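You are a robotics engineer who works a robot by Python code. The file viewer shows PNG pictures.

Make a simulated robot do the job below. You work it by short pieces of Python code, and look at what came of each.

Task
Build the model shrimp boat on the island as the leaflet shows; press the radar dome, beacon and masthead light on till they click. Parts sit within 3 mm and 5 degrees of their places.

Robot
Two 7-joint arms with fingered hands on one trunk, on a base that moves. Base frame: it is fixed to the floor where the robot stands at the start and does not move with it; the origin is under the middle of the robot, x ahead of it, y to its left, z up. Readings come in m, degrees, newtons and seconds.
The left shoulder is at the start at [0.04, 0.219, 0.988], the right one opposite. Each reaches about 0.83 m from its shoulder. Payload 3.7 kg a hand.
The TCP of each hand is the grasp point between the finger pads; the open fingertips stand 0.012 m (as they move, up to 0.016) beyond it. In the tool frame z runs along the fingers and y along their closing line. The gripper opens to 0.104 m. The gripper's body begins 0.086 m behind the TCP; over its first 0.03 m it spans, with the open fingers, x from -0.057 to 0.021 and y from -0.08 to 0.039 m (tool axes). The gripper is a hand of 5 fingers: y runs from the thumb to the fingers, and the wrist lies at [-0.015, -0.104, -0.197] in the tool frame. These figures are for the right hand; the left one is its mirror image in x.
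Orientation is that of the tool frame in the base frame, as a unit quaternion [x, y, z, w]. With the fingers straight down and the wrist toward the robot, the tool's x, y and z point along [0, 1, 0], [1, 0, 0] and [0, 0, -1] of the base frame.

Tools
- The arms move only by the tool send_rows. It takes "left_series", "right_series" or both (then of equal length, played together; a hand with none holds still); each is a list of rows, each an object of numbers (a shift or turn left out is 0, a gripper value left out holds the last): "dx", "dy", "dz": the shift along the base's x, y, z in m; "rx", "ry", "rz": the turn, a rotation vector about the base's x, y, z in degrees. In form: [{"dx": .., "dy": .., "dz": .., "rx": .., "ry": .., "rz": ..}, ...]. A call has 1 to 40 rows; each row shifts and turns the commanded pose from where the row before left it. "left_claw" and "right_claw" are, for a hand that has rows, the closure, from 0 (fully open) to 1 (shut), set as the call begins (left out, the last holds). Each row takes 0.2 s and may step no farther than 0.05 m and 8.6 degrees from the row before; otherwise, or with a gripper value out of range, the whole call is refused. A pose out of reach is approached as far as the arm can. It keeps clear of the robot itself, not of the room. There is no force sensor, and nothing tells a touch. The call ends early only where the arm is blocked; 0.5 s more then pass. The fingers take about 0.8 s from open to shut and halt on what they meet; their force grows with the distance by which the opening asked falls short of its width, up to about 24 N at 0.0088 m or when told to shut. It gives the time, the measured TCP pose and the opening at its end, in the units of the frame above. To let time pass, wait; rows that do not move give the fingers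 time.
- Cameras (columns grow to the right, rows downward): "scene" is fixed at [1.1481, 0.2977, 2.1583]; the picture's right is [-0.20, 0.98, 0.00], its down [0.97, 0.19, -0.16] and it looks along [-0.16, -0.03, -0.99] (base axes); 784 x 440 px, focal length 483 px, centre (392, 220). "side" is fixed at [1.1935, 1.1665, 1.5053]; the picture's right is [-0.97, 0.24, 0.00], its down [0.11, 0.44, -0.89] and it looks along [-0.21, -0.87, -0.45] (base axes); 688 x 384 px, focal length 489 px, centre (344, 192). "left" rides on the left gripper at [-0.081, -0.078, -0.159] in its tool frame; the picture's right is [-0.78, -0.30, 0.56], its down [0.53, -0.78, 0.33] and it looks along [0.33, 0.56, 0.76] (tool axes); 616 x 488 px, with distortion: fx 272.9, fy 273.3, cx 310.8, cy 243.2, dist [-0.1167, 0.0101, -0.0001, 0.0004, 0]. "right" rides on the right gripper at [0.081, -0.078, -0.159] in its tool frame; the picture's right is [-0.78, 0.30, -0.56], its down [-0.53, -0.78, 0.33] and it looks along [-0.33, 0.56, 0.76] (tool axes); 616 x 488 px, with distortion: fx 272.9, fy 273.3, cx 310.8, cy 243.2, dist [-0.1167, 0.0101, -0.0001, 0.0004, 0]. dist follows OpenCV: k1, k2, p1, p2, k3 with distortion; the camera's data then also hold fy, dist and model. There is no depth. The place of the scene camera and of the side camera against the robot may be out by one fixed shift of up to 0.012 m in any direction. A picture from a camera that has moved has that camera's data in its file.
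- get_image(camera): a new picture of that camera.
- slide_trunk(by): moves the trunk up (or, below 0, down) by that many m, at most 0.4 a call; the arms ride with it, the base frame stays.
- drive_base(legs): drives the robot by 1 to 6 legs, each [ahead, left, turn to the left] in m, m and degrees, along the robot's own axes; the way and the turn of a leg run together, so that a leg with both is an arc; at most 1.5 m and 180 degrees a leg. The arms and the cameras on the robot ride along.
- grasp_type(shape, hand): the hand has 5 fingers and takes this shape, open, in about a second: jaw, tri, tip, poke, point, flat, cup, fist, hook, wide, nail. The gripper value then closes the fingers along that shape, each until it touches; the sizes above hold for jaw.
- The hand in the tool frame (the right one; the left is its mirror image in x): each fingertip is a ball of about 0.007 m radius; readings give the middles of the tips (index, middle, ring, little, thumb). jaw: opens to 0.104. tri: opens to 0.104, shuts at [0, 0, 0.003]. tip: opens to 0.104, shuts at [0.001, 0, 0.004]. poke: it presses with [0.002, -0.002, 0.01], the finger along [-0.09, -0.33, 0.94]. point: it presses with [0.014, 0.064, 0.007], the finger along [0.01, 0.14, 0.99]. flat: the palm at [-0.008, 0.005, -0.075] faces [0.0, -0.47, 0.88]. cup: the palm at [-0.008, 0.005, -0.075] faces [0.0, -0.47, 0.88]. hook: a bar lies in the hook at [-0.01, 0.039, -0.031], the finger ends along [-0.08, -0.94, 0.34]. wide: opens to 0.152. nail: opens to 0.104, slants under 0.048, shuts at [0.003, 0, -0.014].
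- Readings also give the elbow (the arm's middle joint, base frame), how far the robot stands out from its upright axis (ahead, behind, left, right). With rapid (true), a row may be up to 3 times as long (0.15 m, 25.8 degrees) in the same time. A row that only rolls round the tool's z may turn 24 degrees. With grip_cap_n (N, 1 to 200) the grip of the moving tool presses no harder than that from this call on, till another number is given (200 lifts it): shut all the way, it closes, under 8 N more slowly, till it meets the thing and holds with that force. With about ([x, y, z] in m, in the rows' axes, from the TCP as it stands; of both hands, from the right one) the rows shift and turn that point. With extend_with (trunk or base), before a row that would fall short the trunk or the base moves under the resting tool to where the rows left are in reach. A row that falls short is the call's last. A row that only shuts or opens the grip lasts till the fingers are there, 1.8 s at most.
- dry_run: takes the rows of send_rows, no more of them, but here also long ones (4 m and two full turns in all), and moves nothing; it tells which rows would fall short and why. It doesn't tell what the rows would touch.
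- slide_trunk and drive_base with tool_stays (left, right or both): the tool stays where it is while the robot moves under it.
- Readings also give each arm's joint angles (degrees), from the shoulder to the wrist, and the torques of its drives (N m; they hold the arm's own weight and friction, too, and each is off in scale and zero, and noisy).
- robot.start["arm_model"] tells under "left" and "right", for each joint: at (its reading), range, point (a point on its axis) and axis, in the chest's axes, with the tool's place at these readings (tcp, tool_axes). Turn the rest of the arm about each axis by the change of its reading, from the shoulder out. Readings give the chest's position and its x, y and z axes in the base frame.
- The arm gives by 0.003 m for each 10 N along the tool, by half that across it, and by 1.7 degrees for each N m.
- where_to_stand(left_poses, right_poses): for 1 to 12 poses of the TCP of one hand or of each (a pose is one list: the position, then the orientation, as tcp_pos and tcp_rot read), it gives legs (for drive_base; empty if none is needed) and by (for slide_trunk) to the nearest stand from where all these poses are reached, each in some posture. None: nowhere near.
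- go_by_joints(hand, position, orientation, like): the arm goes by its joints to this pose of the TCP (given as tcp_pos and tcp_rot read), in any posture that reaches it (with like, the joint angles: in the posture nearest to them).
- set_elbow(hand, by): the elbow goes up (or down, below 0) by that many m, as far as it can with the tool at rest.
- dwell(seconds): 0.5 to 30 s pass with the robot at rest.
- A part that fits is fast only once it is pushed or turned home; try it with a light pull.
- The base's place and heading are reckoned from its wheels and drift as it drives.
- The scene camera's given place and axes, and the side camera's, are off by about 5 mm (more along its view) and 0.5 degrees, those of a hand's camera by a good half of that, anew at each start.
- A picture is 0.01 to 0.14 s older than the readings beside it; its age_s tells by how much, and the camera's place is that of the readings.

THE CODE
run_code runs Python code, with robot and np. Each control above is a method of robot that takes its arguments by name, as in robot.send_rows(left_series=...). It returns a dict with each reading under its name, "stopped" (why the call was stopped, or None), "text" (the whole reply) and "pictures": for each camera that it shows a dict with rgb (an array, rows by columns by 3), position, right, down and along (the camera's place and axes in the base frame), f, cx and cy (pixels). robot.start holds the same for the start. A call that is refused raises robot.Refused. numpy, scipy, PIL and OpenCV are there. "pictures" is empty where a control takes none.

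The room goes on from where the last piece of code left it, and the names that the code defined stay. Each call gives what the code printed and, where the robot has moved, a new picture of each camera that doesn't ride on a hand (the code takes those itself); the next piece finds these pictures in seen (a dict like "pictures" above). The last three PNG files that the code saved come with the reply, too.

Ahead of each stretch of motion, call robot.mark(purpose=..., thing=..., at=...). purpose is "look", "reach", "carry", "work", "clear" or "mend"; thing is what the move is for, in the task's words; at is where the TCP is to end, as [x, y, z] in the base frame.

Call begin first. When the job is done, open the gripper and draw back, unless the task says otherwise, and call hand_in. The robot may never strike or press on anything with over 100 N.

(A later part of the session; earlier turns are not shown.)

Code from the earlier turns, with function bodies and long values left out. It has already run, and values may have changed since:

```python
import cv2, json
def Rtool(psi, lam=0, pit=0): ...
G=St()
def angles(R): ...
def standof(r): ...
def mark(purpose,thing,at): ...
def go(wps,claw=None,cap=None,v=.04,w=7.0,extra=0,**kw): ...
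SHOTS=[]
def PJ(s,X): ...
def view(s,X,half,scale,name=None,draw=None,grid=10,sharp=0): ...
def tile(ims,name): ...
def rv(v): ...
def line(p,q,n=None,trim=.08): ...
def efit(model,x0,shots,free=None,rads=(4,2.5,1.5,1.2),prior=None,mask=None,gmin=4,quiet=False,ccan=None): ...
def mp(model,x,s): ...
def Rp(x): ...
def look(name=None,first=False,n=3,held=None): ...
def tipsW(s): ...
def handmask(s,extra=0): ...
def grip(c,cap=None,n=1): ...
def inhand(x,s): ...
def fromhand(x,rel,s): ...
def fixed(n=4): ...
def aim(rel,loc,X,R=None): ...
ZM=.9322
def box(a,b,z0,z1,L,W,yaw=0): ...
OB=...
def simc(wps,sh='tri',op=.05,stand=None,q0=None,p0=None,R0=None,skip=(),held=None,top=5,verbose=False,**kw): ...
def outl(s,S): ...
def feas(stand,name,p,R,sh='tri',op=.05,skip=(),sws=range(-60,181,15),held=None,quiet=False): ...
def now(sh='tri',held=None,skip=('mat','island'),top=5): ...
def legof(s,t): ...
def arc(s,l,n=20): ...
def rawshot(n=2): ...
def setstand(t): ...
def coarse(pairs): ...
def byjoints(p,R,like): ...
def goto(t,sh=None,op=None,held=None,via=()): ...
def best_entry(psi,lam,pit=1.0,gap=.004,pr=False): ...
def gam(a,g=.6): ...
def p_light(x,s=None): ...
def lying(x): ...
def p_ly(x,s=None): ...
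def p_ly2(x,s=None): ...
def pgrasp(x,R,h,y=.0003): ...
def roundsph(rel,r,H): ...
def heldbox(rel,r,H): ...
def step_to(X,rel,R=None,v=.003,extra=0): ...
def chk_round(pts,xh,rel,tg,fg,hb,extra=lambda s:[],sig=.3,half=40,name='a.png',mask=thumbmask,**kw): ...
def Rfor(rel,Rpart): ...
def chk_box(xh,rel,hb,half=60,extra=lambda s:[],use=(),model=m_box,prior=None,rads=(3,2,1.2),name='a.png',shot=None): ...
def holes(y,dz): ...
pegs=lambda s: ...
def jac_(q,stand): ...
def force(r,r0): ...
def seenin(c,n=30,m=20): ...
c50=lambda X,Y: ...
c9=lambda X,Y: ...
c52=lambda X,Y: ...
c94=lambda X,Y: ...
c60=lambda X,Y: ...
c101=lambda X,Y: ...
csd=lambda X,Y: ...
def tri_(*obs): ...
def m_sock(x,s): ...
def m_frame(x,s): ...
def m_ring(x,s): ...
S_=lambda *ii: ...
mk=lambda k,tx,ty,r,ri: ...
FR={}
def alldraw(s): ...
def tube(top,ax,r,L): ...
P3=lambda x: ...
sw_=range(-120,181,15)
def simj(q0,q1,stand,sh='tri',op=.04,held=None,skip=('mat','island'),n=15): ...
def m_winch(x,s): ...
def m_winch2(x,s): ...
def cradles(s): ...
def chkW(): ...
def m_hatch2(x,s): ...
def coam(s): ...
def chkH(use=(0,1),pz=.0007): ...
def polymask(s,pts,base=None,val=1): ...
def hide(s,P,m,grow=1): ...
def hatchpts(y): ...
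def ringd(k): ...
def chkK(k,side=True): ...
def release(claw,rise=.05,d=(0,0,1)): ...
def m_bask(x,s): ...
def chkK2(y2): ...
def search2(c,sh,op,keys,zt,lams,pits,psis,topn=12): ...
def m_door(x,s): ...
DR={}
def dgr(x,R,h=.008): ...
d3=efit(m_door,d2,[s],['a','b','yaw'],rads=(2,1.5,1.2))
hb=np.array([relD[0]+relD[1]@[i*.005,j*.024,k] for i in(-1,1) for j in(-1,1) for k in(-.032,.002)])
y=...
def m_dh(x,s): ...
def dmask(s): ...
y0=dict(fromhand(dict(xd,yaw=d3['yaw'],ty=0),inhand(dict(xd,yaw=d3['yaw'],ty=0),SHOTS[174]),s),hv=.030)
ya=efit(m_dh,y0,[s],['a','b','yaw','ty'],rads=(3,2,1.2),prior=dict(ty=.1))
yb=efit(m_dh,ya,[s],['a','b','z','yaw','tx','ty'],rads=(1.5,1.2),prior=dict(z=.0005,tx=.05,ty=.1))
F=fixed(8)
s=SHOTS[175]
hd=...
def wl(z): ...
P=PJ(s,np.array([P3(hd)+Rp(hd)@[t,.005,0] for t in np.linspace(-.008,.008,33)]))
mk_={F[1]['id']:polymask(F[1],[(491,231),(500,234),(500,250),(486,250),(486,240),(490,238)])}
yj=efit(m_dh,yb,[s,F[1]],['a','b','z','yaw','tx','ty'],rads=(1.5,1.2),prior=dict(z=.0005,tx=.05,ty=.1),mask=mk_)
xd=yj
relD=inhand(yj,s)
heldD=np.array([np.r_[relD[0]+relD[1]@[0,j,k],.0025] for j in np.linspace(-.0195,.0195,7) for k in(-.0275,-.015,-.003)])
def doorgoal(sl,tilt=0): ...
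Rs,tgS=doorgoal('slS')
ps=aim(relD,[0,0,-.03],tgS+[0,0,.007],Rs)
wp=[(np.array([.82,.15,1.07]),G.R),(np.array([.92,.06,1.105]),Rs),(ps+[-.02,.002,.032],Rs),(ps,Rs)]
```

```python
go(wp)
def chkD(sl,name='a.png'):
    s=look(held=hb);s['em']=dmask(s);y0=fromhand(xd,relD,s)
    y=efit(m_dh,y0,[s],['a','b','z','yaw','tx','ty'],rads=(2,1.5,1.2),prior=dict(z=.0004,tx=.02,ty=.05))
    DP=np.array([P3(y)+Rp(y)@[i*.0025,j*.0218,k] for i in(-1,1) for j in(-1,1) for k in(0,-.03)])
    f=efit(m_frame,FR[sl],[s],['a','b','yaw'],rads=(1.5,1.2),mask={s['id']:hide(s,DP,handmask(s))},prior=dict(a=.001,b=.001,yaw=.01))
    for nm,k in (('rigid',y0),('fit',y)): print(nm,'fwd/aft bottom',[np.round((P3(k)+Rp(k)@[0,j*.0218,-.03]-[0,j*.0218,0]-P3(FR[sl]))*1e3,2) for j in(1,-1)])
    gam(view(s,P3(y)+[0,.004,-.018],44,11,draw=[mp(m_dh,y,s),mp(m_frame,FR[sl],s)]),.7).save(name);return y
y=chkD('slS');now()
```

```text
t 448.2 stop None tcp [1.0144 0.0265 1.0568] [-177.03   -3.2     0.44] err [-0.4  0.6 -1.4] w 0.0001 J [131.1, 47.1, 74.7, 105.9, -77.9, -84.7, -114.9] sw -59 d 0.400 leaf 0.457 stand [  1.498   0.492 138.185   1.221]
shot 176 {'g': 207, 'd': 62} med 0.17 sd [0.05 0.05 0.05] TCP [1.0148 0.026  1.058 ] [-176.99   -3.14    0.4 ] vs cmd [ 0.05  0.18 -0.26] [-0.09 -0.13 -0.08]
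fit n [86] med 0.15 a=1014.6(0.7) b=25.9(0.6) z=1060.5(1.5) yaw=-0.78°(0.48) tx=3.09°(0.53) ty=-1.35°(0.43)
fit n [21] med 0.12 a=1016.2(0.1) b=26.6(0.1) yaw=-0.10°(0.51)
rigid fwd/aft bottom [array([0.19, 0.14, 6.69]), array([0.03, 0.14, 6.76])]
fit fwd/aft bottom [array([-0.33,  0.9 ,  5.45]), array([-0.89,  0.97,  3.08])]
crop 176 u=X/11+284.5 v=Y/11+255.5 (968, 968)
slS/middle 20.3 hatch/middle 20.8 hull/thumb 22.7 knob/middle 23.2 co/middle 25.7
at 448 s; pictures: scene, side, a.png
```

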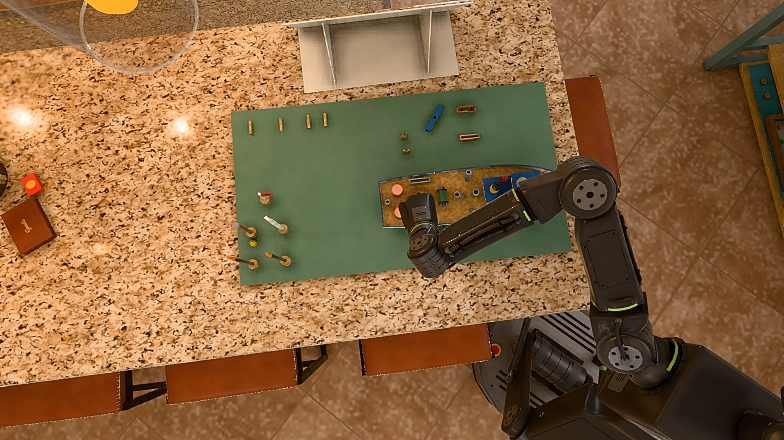

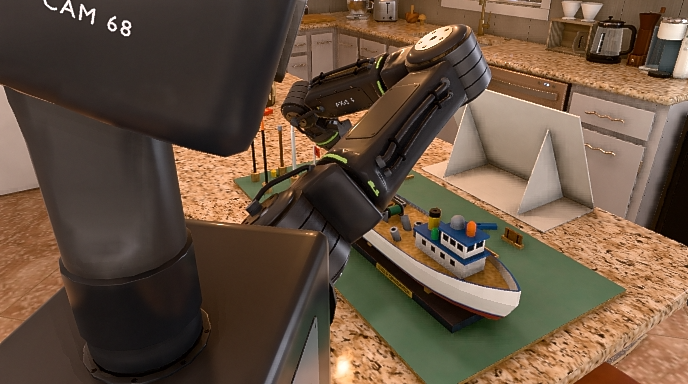

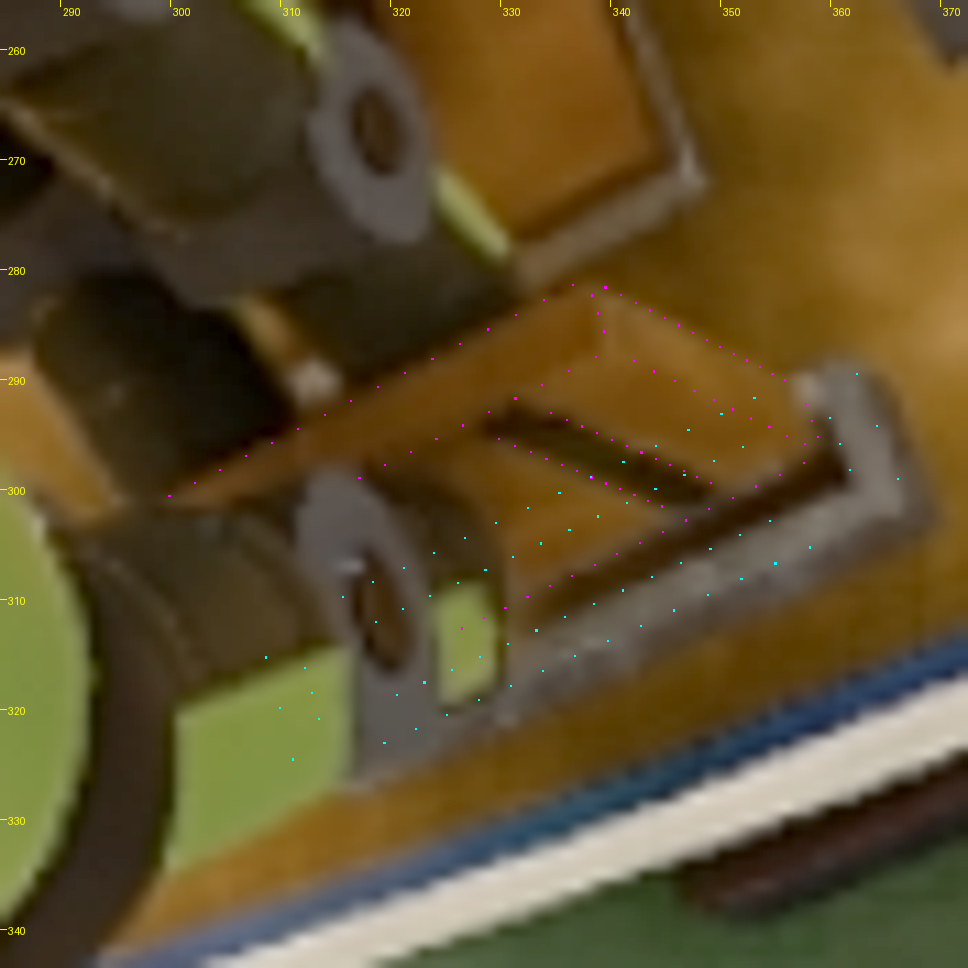

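```python
def chkD(sl,name='a.png'):
    s=look(held=hb);s['em']=dmask(s);y0=fromhand(xd,relD,s)
    def mtop(x,s): o=m_dh(x,s);return [o[0],o[1],o[7],o[8]]
    y=efit(mtop,y0,[s],['a','b','z','ty'],rads=(1.5,1.2),prior=dict(a=.0005,b=.0005,z=.0005,ty=.05))
    DP=np.array([P3(y0)+Rp(y0)@[i*.0025,j*.0218,k] for i in(-1,1) for j in(-1,1) for k in(0,-.03)])
    f=efit(m_frame,FR[sl],[s],['a','b','yaw'],rads=(1.5,1.2),mask={s['id']:hide(s,DP,handmask(s))},prior=dict(a=.001,b=.001,yaw=.01))
    for nm,k in (('rigid',y0),('fit',y)): print(nm,'fwd/aft bottom',[np.round((P3(k)+Rp(k)@[0,j*.0218,-.03]-[0,j*.0218,0]-np.r_[f['a'],f['b'],f['z']])*1e3,2) for j in(1,-1)])
    gam(view(s,P3(y)+[0,.004,-.018],44,11,draw=[mp(m_dh,y0,s),mp(m_frame,FR[sl],s)]),.7).save(name);return y
go([(G.p+[0,0,-.0055],G.R)],v=.003)
y=chkD('slS');r00=G.last
```

```text
t 448.9 stop None tcp [1.0139 0.0257 1.051 ] [-177.01   -3.04    0.47] err [-1.  -0.4 -1.5] w 0.0001 J [130.9, 47.3, 75.6, 106.0, -77.5, -84.1, -115.4] sw -59 d 0.399 leaf 0.456 stand [  1.498   0.492 138.201   1.221]
shot 177 {'g': 346, 'd': 119} med 0.14 sd [0.04 0.04 0.03] TCP [1.0141 0.0266 1.0527] [-177.02   -3.13    0.39] vs cmd [-0.75  0.6   0.2 ] [-0.01 -0.01 -0.03]
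fit n [47] med 0.09 a=1015.0(0.2) b=27.7(0.3) z=1057.7(0.5) ty=0.34°(0.60)
fit n [13] med 0.15 a=1016.1(0.2) b=26.4(0.2) yaw=-0.14°(0.56)
rigid fwd/aft bottom [array([-0.7 ,  0.93,  1.39]), array([-0.87,  0.93,  1.46])]
fit fwd/aft bottom [array([-1.18,  1.23,  1.34]), array([-1.35,  1.23,  1.42])]
crop 177 u=X/11+284.5 v=Y/11+255.5 (968, 968)
at 449 s; pictures: scene, side, a.png
```

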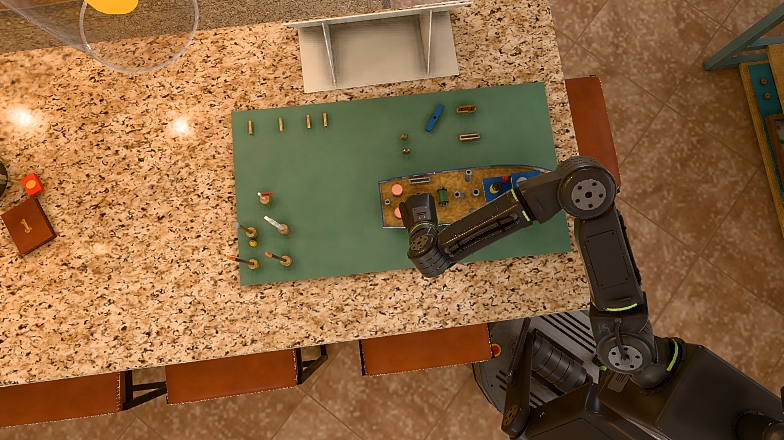

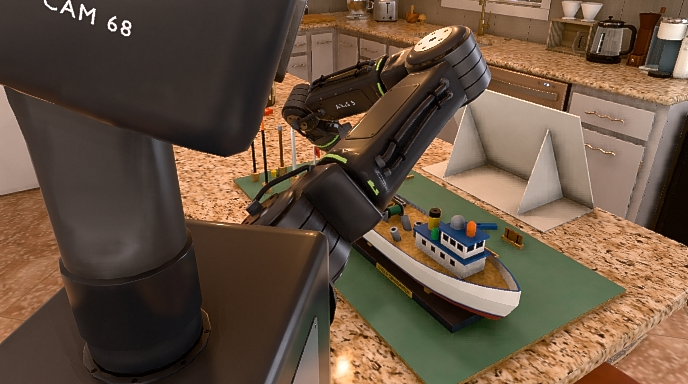

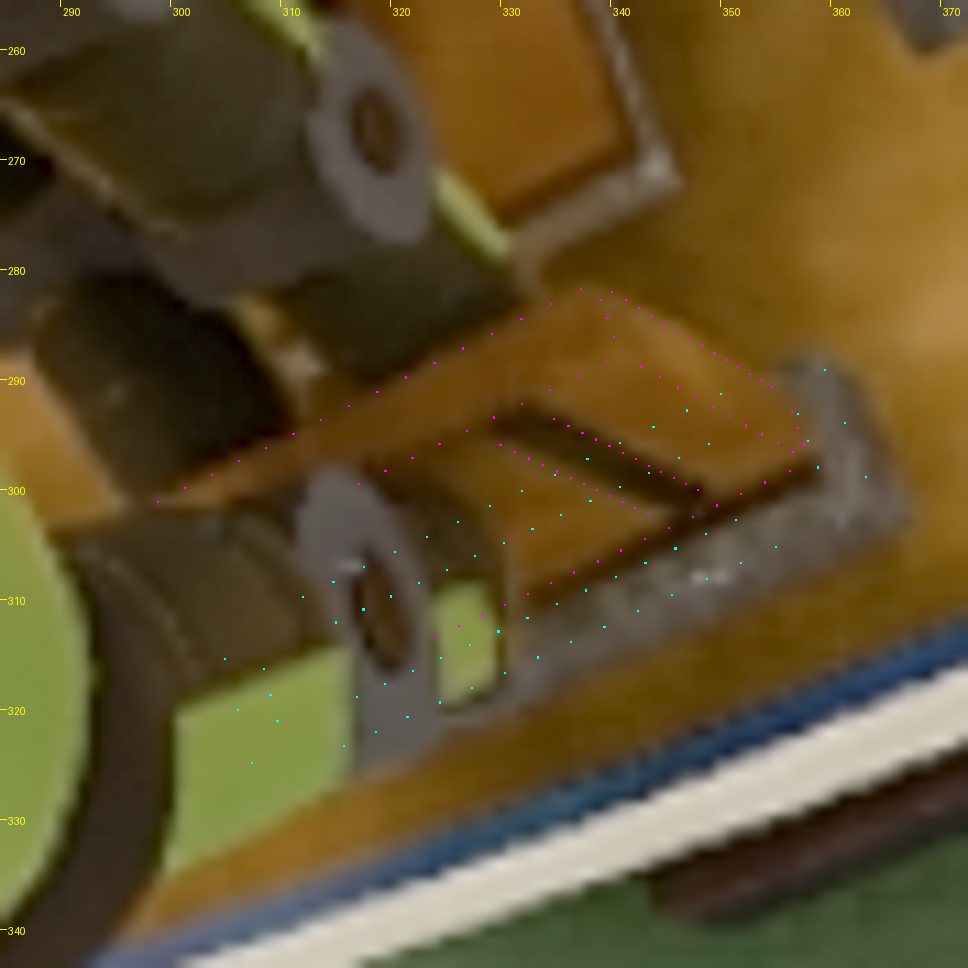

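```python
import inspect,time
mark('carry','second trawl door',[1.0148,0.0259,1.0438])
pc=G.p.copy();Rc=G.R.copy()
go([(pc+[.0007,-.0007,0],Rc)],v=.02)
y=chkD('slS');print(G.p,force(G.last,r00))
```

```text
t 449.6 stop None tcp [1.0157 0.0261 1.0527] [-177.     -3.04    0.47] err [0.9 0.2 0. ] w 0.0001 J [131.0, 47.5, 75.3, 106.0, -77.5, -84.4, -115.5] sw -59 d 0.399 leaf 0.456 stand [  1.498   0.492 138.212   1.221]
shot 178 {'g': 352, 'd': 118} med 0.11 sd [0.04 0.04 0.03] TCP [1.0154 0.0257 1.0531] [-177.     -3.11    0.41] vs cmd [ 0.56 -0.18  0.46] [-0.01  0.02  0.02]
fit n [46] med 0.13 a=1016.3(0.2) b=26.6(0.3) z=1058.2(0.5) ty=1.76°(0.66)
fit n [9] med 0.19 a=1016.3(0.3) b=26.4(0.2) yaw=-0.01°(0.60)
rigid fwd/aft bottom [array([0.31, 0.02, 1.84]), array([0.15, 0.02, 1.92])]
fit fwd/aft bottom [array([-0.92,  0.11,  1.9 ]), array([-1.07,  0.11,  1.98])]
crop 178 u=X/11+284.5 v=Y/11+255.5 (968, 968)
[1.0154 0.0257 1.0531] (array([-1.1, -0.2, -0.8]), np.float64(-0.0))
at 450 s; pictures: scene, side, a.png
```

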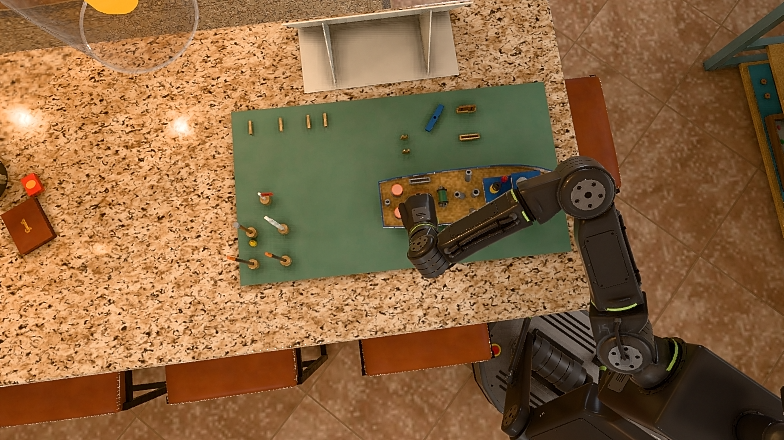

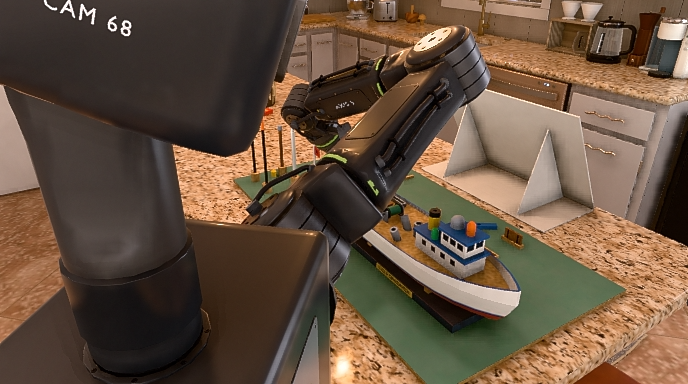

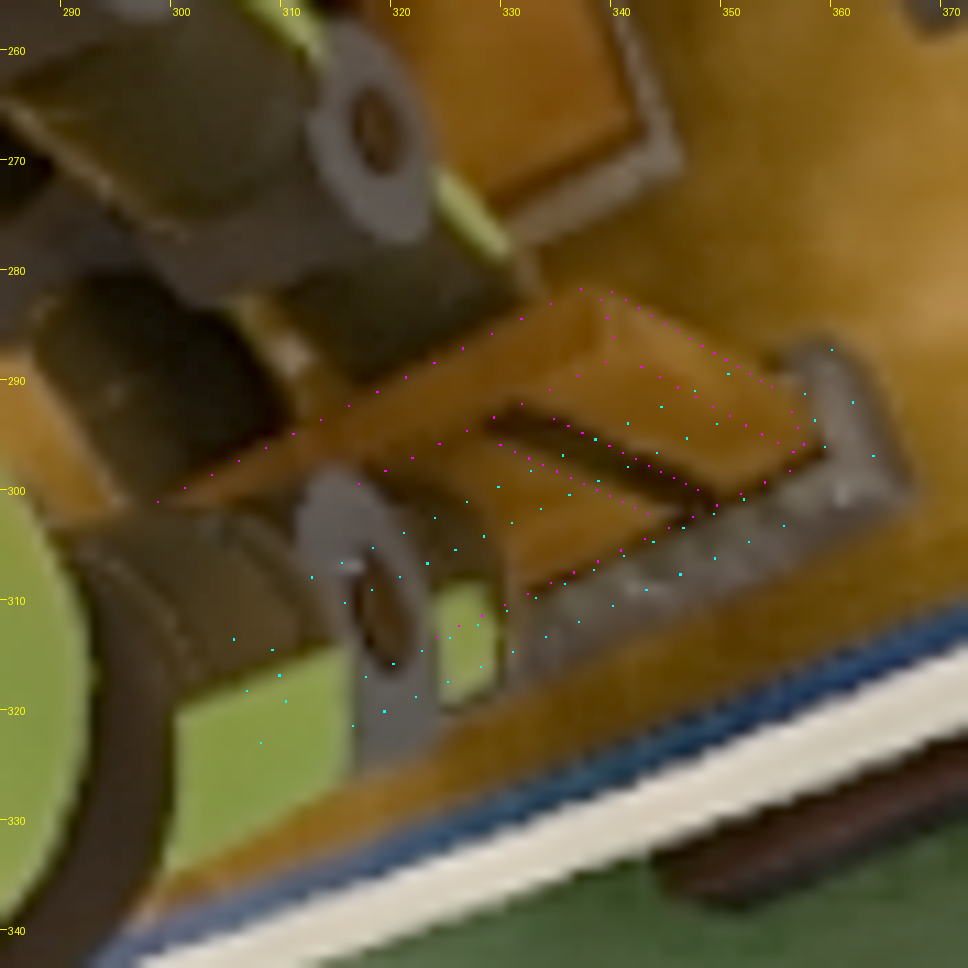

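```python
go([(G.p+[0,0,-.005],G.R)],v=.002/1)
y=chkD('slS');print(G.p,force(G.last,r00))
```

```text
t 450.6 stop None tcp [1.0144 0.0258 1.0484] [-177.     -3.04    0.47] err [-0.9  0.1  0.3] w 0.0001 J [130.8, 47.9, 76.2, 106.0, -77.1, -83.7, -115.9] sw -58 d 0.399 leaf 0.454 stand [  1.498   0.492 138.207   1.221]
shot 179 {'g': 339, 'd': 114} med 0.13 sd [0.04 0.04 0.03] TCP [1.0146 0.0257 1.0478] [-177.     -3.09    0.4 ] vs cmd [-0.79 -0.05 -0.29] [-0.02 -0.01  0.  ]
fit n [44] med 0.11 a=1015.4(0.2) b=27.1(0.3) z=1052.9(0.5) ty=-0.92°(0.68)
fit n [7] med 0.10 a=1015.6(0.2) b=26.6(0.2) yaw=-0.11°(0.56)
rigid fwd/aft bottom [array([ 0.3 , -0.26, -3.46]), array([ 0.14, -0.26, -3.36])]
fit fwd/aft bottom [array([ 0.41,  0.4 , -3.45]), array([ 0.26,  0.4 , -3.35])]
crop 179 u=X/11+285.5 v=Y/11+255.5 (968, 968)
[1.0146 0.0257 1.0478] (array([-0.5,  0.7, -2.3]), np.float64(-2.1))
at 451 s; pictures: scene, side, a.png
```

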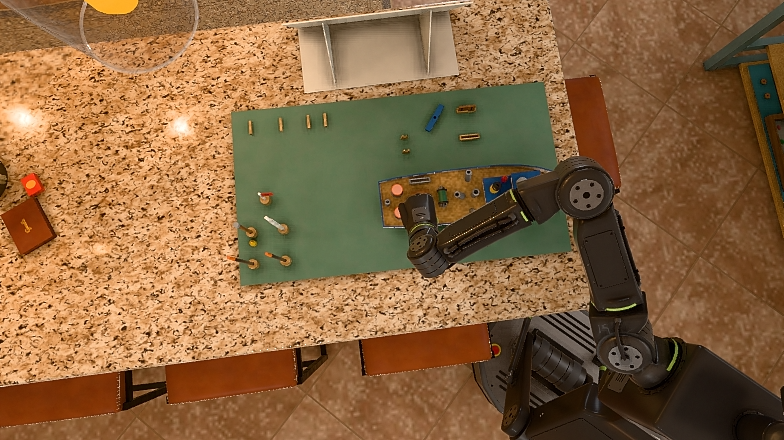

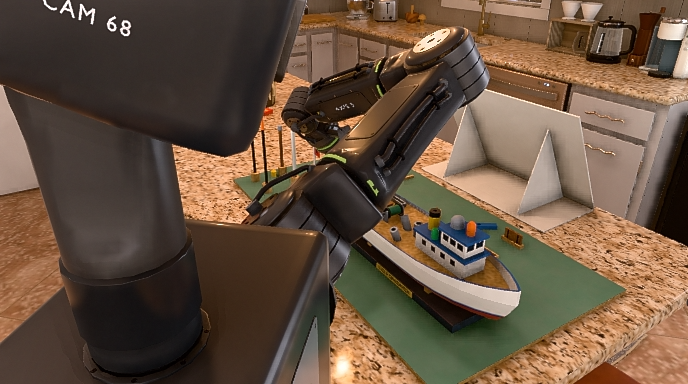

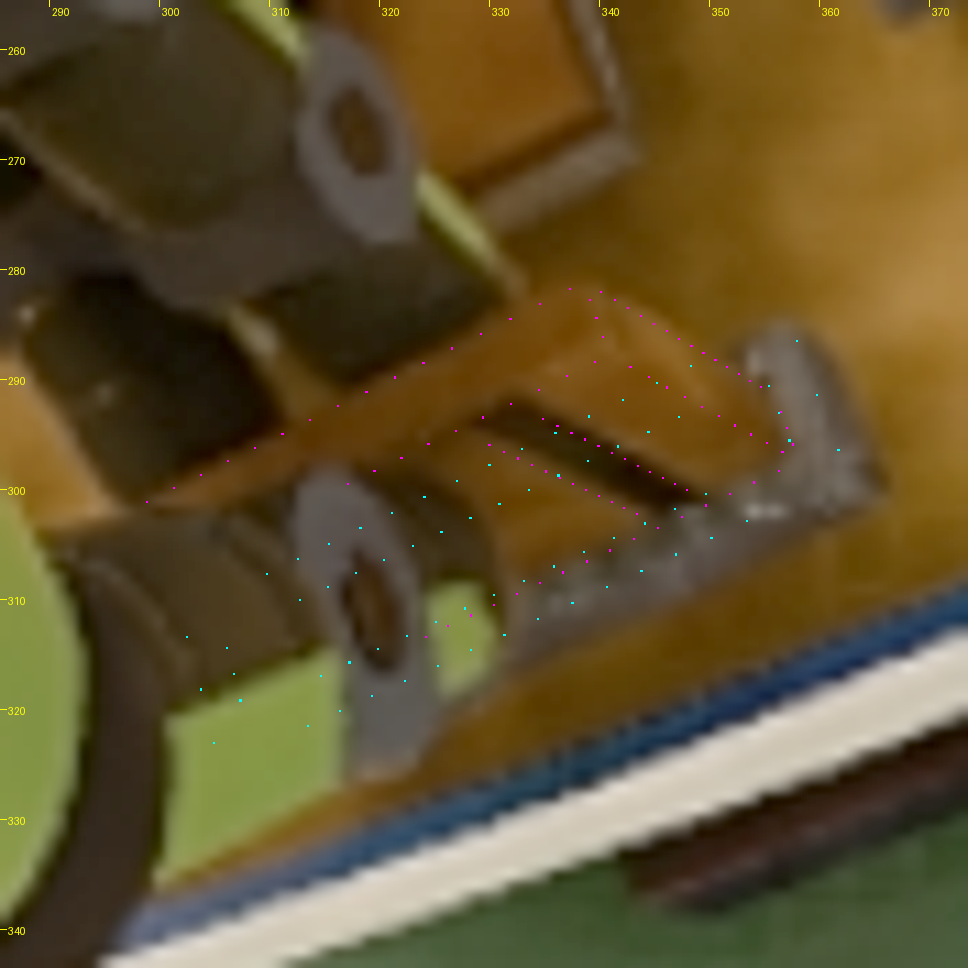

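```python
go([(G.p+[0.0002,0,-.0058],G.R)],v=.003)
y=chkD('slS');print(G.p,force(G.last,r00))
```

```text
t 451.3 stop None tcp [1.0142 0.0264 1.0428] [-177.     -3.13    0.53] err [-0.6  0.7  0.8] w 0.0001 J [130.7, 48.3, 76.9, 106.1, -76.7, -83.3, -116.6] sw -58 d 0.399 leaf 0.453 stand [  1.498   0.492 138.206   1.221]
shot 180 {'g': 334, 'd': 115} med 0.13 sd [0.04 0.04 0.03] TCP [1.015  0.0257 1.0425] [-176.99   -3.19    0.44] vs cmd [0.28 0.03 0.49] [0.09 0.05 0.01]
fit n [44] med 0.13 a=1015.8(0.2) b=27.3(0.3) z=1047.6(0.5) ty=-1.98°(0.88)
fit n [3] med 0.03 a=1016.0(1.0) b=26.9(0.2) yaw=-0.12°(0.57)
rigid fwd/aft bottom [array([ 0.36, -0.49, -8.73]), array([ 0.21, -0.49, -8.71])]
fit fwd/aft bottom [array([ 0.98,  0.31, -8.72]), array([ 0.83,  0.31, -8.7 ])]
crop 180 u=X/11+285.5 v=Y/11+254.5 (968, 968)
[1.015  0.0257 1.0425] (array([ 0.1,  1.6, -0.6]), np.float64(-0.9))
at 451 s; pictures: scene, side, a.png
```

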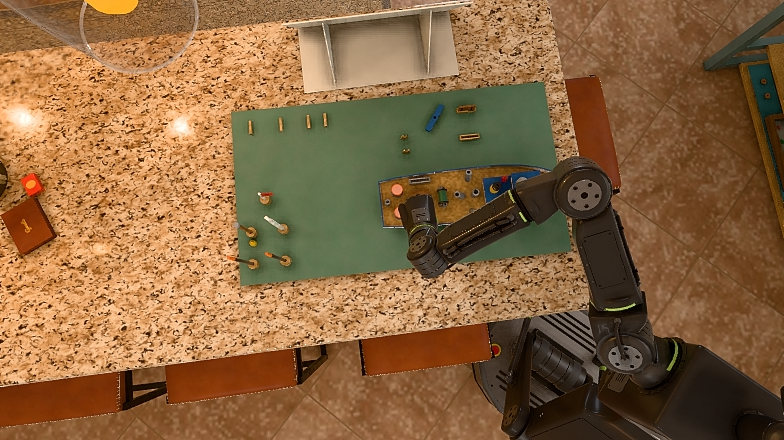

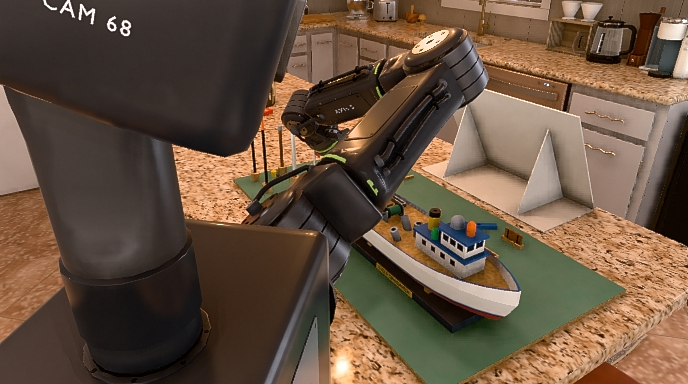

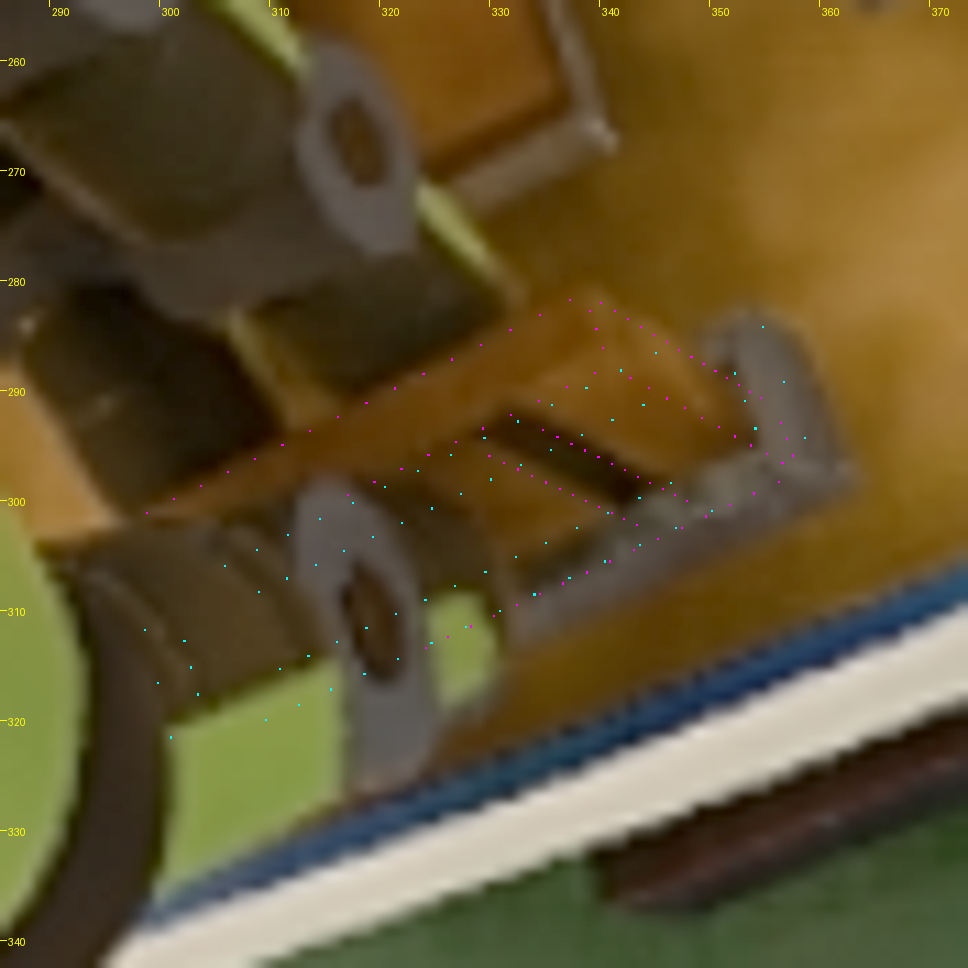

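```python
OB['door2']=box(1.016,0.0266,1.0175,1.0475,.005,.0436)
x1=DR['door1'];Rd=Rtool(179.3,0,2);pg=dgr(x1,Rd,.0085);print(pg)
st=standof(G.last)
feas(st,'d1',pg,Rd,'tri',.02,skip=('door1','h_door1','mat','island'),sws=sw_)
print(sw_)
```

```text
[0.7237 0.1798 0.9575]
d1 d 0.530 sw [-90] [105] best 45 41 funnel 71 [-14. 106. -29.  67. 114. -21.  15.] | hand cross/middle 43 h_door2/thumb 44 hull/wrist 88
range(-120, 181, 15)
at 451 s; pictures: none, as the robot has not moved
```

```python
p1=G.p+[0,0,.04]
wp=[(p1+[-.03,.01,.02],G.R),(np.array([.86,.10,1.10]),Rtool(181,-1,1)),(pg+[0.01,0,.075],Rd),(pg+[0,0,.03],Rd)]
q,_,_=simc([(p1,G.R)],op=.018,skip=('mat','island'),v=.02)
q,_,_=simc(wp,op=.02,q0=q,p0=p1,R0=G.R,skip=('mat','island'),verbose=True)
simc([(pg,Rd)],op=.02,q0=q,p0=pg+[0,0,.03],R0=Rd,skip=('mat','island'));
```

```text
rows 4 margin [39. 69. 70. 39. 84. 28. 57.] dmax 0.408 end q [ 131.   46.   72.  104.  -80.  -87. -111.] sw -60 | door2/thumb@0 5.0 hatch/middle@0 5.9 hull/thumb@0 8.7 knob/middle@0 9.9 co/middle@0 10.8
0 [1.    0.03  1.096] [ 131.   44.   72.  102.  -80.  -86. -108.] -61
1 [0.967 0.043 1.102] [ 129.   41.   75.  100.  -80.  -84. -103.] -61
2 [0.932 0.06  1.102] [126.  38.  79.  98. -79. -80. -99.] -61
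3 [0.897 0.079 1.101] [124.  35.  83.  95. -78. -77. -94.] -61
4 [0.863 0.098 1.1  ] [121.  33.  86.  92. -77. -74. -90.] -62
5 [0.829 0.12  1.095] [119.  31.  90.  88. -76. -70. -85.] -63
6 [0.793 0.145 1.082] [115.  29.  94.  84. -75. -66. -80.] -63
7 [0.761 0.167 1.063] [111.  29.  98.  78. -74. -62. -76.] -64
8 [0.738 0.179 1.04 ] [108.  30. 101.  74. -73. -59. -74.] -65
9 [0.727 0.18  1.009] [104.  32. 105.  70. -71. -56. -74.] -65
10 [0.724 0.18  0.987] [102.  33. 108.  68. -69. -55. -75.] -64
rows 11 margin [39. 52. 39. 42. 84. 29. 64.] dmax 0.527 end q [102.  33. 108.  68. -69. -55. -75.] sw -64 | door1/thumb@10 18.0 door2/thumb@0 31.6 h_door1/thumb@10 36.1 knob/middle@0 38.8 winch/index@0 45.4
rows 1 margin [72. 57. 35. 65. 98. 63. 95.] dmax 0.530 end q [ 98.  34. 112.  67. -66. -52. -77.] sw -64 | door1/thumb@0 6.0 h_door1/thumb@0 8.4 cross/middle@0 42.6 h_door2/thumb@0 43.5 dome/fore@0 52.1
at 451 s; pictures: none, as the robot has not moved
```

```python
mark('clear','second trawl door',p1)
release(0.82,0.04)
mark('reach','first trawl door',pg+[0,0,.02])
wp[-1]=(pg+[0,0,.02],Rd)
go(wp,claw=.80)
s=look()
x1n=efit(m_door,x1,[s],['a','b','yaw'],rads=(2,1.5,1.2),mask={s['id']:handmask(s)},prior=dict(a=.001,b=.001,yaw=.02))
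gam(view(s,P3(x1),50,9,draw=[mp(m_door,x1n,s)]),.7).save('a.png');print(G.p,dgr(x1n,Rd,.0085),tipsW(G.last) if 0 else '')
```

```text
t 454.1 stop None tcp [1.0152 0.0274 1.0819] [-177.     -3.2     0.44] err [ 0.1  1.6 -0.6] w 0.0207 J [131.2, 45.7, 71.0, 105.3, -79.5, -87.6, -112.4] sw -61 d 0.402 leaf 0.460 stand [  1.498   0.492 138.207   1.221]
t 456.8 stop None tcp [0.7232 0.182  0.9773] [179.46  -0.27   1.93] err [-0.4  2.2 -0.2] w 0.0215 J [101.1, 32.3, 108.7, 70.7, -67.2, -54.5, -76.5] sw -64 d 0.521 leaf 0.221 stand [  1.498   0.492 138.207   1.221]
shot 181 {'g': 561, 'd': 0} med 0.15 sd [0.07 0.11 0.09] TCP [0.7232 0.1807 0.9765] [179.44  -0.29   1.89] vs cmd [-0.49  0.87 -1.03] [ 0.29 -0.11  0.13]
fit n [46] med 0.19 a=724.1(0.1) b=180.0(0.2) yaw=-0.62°(0.37)
crop 181 u=X/9+273.5 v=Y/9+252.5 (900, 900)
[0.7232 0.1807 0.9765] [0.7237 0.18   0.9575]
at 457 s; pictures: scene, side, a.png
```

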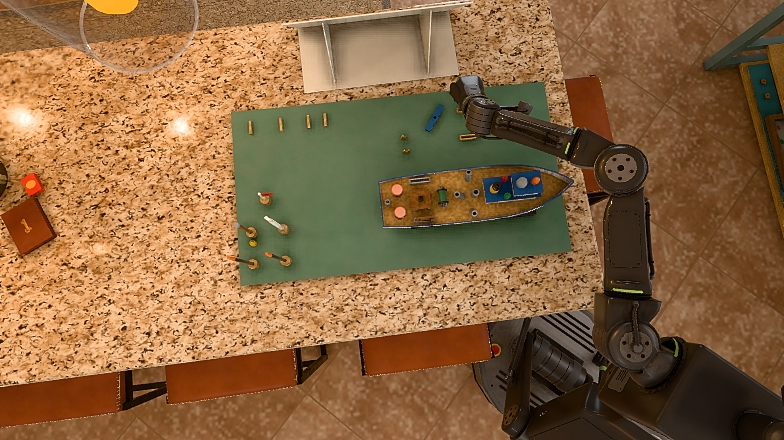

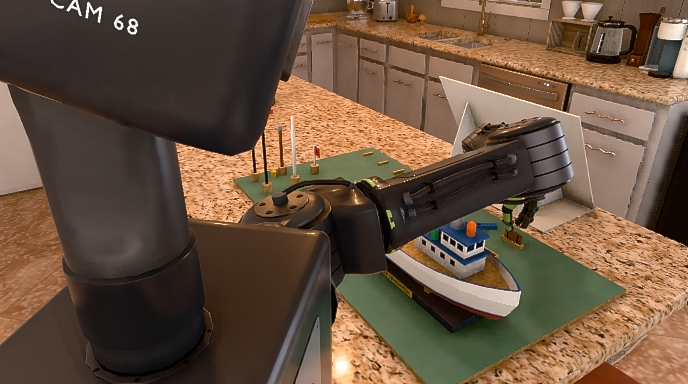

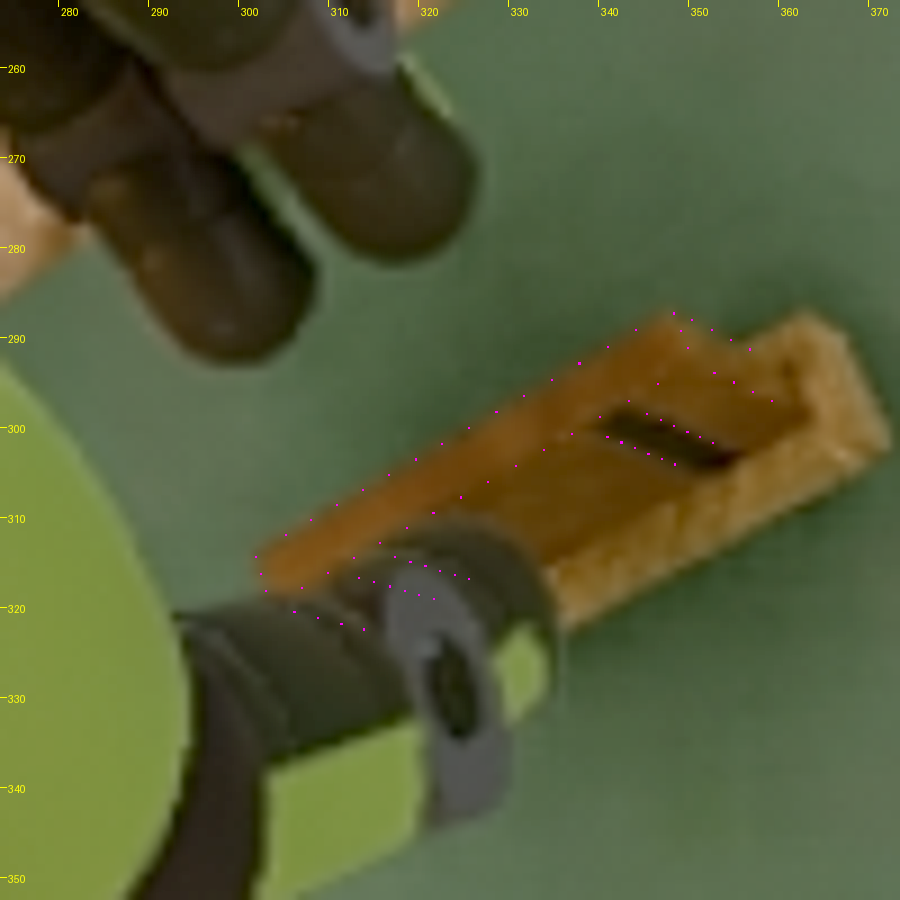

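```python
pg=dgr(x1n,Rd,.0085);mark('reach','first trawl door',pg)
go([(pg,Rd)],v=.01)
grip(1,5,n=4)
s=look();s['em']=dmask(s)
gam(view(s,P3(x1n),44,10,draw=[mp(m_door,x1n,s)]),.7).save('a.png')
```

```text
t 457.8 stop None tcp [0.725  0.1801 0.9572] [178.97   0.27   2.24] err [ 1.2  0.1 -0.3] w 0.0215 J [98.6, 32.9, 110.9, 70.5, -64.4, -53.5, -79.3] sw -65 d 0.521 leaf 0.225 stand [  1.498   0.492 138.209   1.221]
t 460.3 stop None tcp [0.7247 0.1807 0.9575] [178.97   0.18   2.31] err [1.  0.7 0. ] w 0.0024 J [98.7, 32.8, 110.8, 70.6, -64.3, -53.5, -79.3] sw -65 d 0.521 leaf 0.225 stand [  1.498   0.492 138.209   1.221]
tips [[-0.0092, 0.0068, 0.0035], [0.0088, 0.0055, 0.005], [0.0249, -0.0046, -0.0629], [0.0357, -0.0075, -0.0694], [0.0003, -0.0106, 0.0031]]
shot 182 {'g': 562, 'd': 0} med 0.10 sd [0.06 0.1  0.08] TCP [0.7245 0.1799 0.9574] [178.93   0.21   2.26] vs cmd [ 0.73 -0.11 -0.12] [-0.2   0.26 -0.36]
crop 182 u=X/10+265.5 v=Y/10+251.5 (880, 880)
at 460 s; pictures: scene, side, a.png
```

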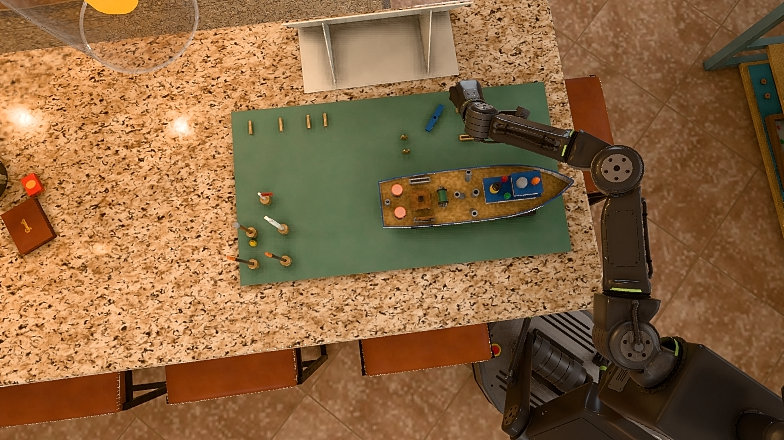

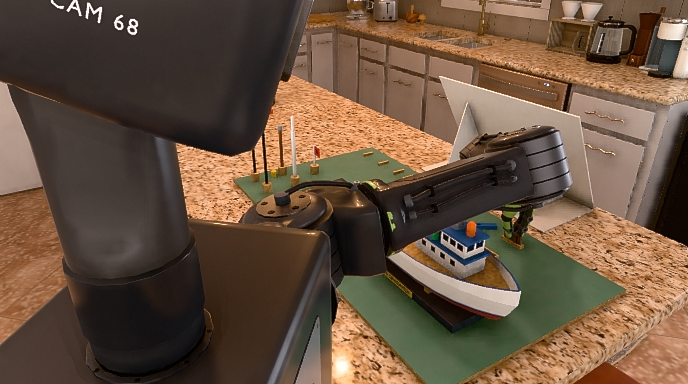

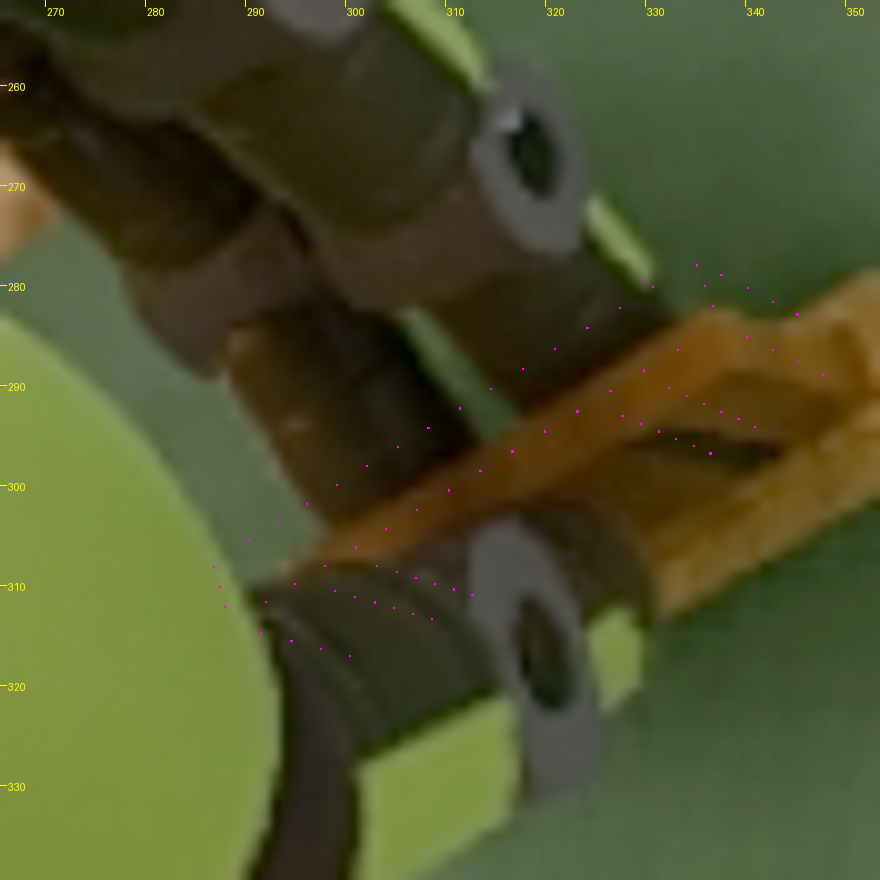

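```python
mark('carry','first trawl door',G.p+[-.0022,0,.03])
p0=G.p.copy()
go([(p0+[-.0022,0,.001],G.R),(p0+[-.0022,0,.008],G.R),(p0+[-.0022,0,.032],G.R)],v=.008)
s=look(held=hb);s['em']=dmask(s);print(G.last['left_fingertips'])
y0=fromhand(xd,relD,s)
sd=fixed(5) 
print(type(sd))
gam(view(s,P3(y0)+[0,0,-.01],44,10,draw=[mp(m_dh,y0,s)]),.7).save('a.png')
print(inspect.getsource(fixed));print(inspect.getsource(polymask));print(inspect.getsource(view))
```

```text
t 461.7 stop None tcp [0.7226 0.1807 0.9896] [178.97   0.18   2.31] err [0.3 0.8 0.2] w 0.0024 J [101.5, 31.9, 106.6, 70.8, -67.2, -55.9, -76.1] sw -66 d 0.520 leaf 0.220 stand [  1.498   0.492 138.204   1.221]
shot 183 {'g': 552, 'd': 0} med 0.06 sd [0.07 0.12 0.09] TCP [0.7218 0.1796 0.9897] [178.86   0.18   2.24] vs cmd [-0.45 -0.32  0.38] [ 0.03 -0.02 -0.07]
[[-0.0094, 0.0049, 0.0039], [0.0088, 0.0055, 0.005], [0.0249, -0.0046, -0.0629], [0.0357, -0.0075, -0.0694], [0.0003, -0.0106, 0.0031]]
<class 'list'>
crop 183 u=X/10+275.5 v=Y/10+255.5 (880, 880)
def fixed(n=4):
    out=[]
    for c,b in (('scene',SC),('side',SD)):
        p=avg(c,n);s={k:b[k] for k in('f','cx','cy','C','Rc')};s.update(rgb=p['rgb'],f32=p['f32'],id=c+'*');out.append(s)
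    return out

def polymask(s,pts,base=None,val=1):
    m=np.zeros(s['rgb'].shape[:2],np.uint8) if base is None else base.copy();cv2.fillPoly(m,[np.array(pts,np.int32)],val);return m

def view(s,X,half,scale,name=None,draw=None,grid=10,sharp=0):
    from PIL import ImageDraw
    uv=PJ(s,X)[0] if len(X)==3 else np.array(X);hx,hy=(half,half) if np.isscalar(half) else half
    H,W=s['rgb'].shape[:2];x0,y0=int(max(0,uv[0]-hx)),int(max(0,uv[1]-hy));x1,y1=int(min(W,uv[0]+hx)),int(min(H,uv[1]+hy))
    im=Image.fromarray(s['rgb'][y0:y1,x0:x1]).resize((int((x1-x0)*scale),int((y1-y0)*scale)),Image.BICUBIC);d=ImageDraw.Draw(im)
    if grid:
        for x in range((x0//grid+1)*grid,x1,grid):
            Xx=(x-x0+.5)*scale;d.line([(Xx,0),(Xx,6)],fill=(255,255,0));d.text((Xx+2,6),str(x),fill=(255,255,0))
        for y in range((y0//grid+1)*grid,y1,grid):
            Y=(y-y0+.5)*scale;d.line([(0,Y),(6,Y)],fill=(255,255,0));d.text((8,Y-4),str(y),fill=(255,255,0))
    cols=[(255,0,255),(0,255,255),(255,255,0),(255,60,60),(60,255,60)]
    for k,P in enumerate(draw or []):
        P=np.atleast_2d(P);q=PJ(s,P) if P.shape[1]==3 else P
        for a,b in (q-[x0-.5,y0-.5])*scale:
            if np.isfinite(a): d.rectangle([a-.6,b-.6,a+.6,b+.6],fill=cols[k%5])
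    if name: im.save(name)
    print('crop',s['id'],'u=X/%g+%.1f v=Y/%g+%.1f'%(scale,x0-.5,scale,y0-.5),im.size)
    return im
at 462 s; pictures: scene, side, a.png
```

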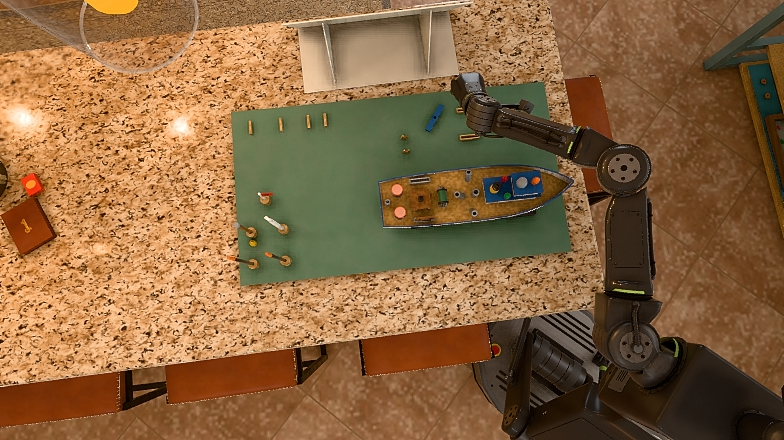

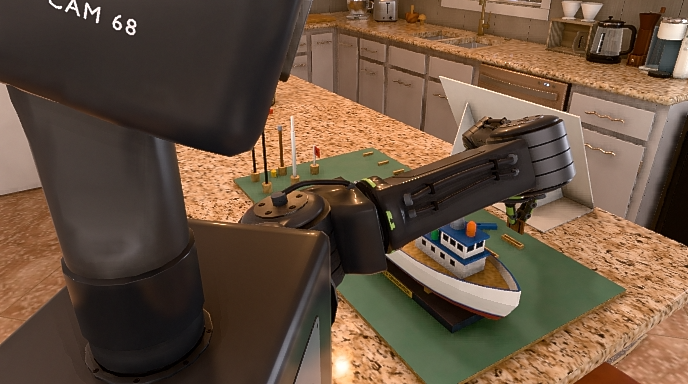

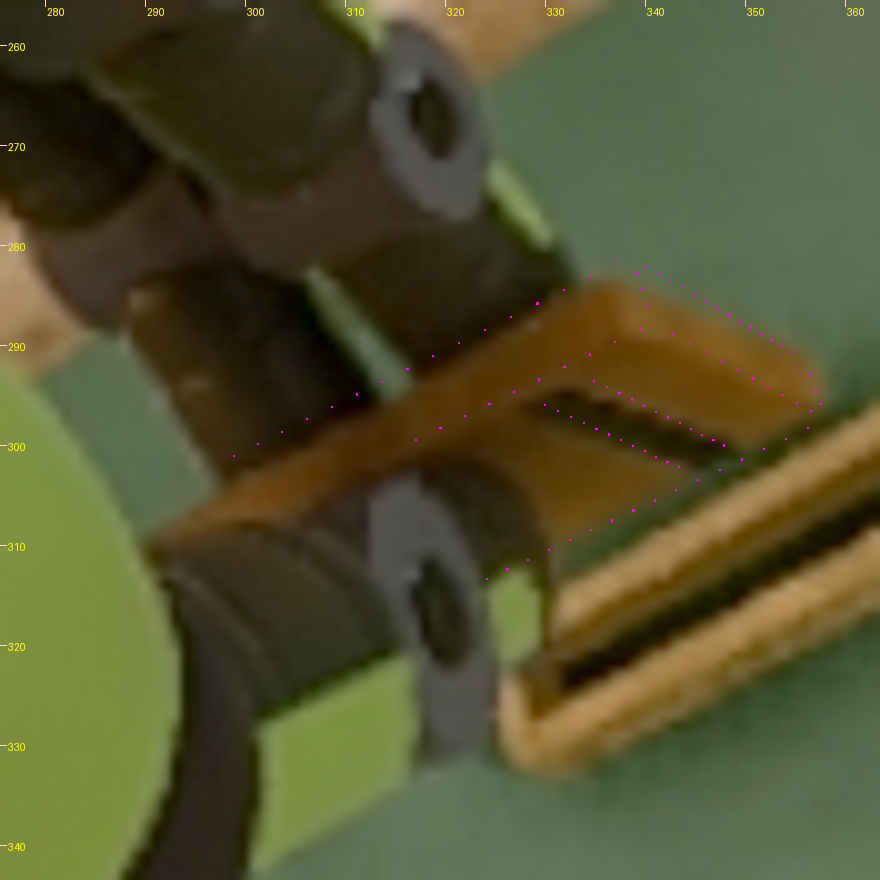

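```python
def dmask2(s):
    m=np.ones((488,616),np.uint8);cv2.fillPoly(m,[np.array([(200,270),(289,310),(300,306),(311,302),(318,300),(327,302),(332,308),(333,322),(320,345),(200,380)],np.int32)],0);return m
s['em']=dmask2(s)
ya=dict(y0);ya['a']+=.001
y=efit(m_dh,ya,[s],['a','b','z','yaw','tx','ty'],rads=(2.5,1.8,1.2),prior=dict(a=.002,b=.001,z=.001,yaw=.05,tx=.05,ty=.1))
DPf=lambda y:np.array([P3(y)+Rp(y)@[i*.0025,j*.0218,k] for i in(-1,1) for j in(-1,1) for k in(0,-.03)])
def m_dall(x,s):
    R=Rp(x);T=lambda i,j,k:P3(x)+R@[i,j,k];w,l,h=x['W']/2,x['L']/2,x['hv']
    return [line(T(-w,l,-.008),T(-w,l,-h),10,.05),line(T(w,-l,-.012),T(w,-l,-h),10,.05),line(T(w,-l,-h),T(w,l,-h),14,.05),line(T(-w,l,-h),T(w,l,-h),3,.25)]
a_=gam(view(s,P3(y)+[0,0,-.01],44,7,draw=[mp(m_dh,y,s)]),.7);b_=gam(view(sd[1],P3(y)+[0,0,-.015],22,14,draw=[mp(m_dall,y,sd[1])]),.6)
tile([a_,b_],2).save('a.png') if 1 else 0
```

```text
fit n [89] med 0.23 a=721.7(1.0) b=177.6(0.8) z=988.9(1.9) yaw=-4.24°(0.77) tx=4.84°(0.64) ty=-2.25°(0.53)
crop 183 u=X/7+276.5 v=Y/7+257.5 (616, 616)
crop side* u=X/14+491.5 v=Y/14+202.5 (616, 616)
Traceback (most recent call last):
  File "code296", line 11, in <module>
    tile([a_,b_],2).save('a.png') if 1 else 0
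    ~~~~^^^^^^^^^^^
  File "code19", line 59, in tile
    o.save(name)
    ~~~~~~^^^^^^
ValueError: unknown file extension:
at 462 s; pictures: none, as the robot has not moved
```

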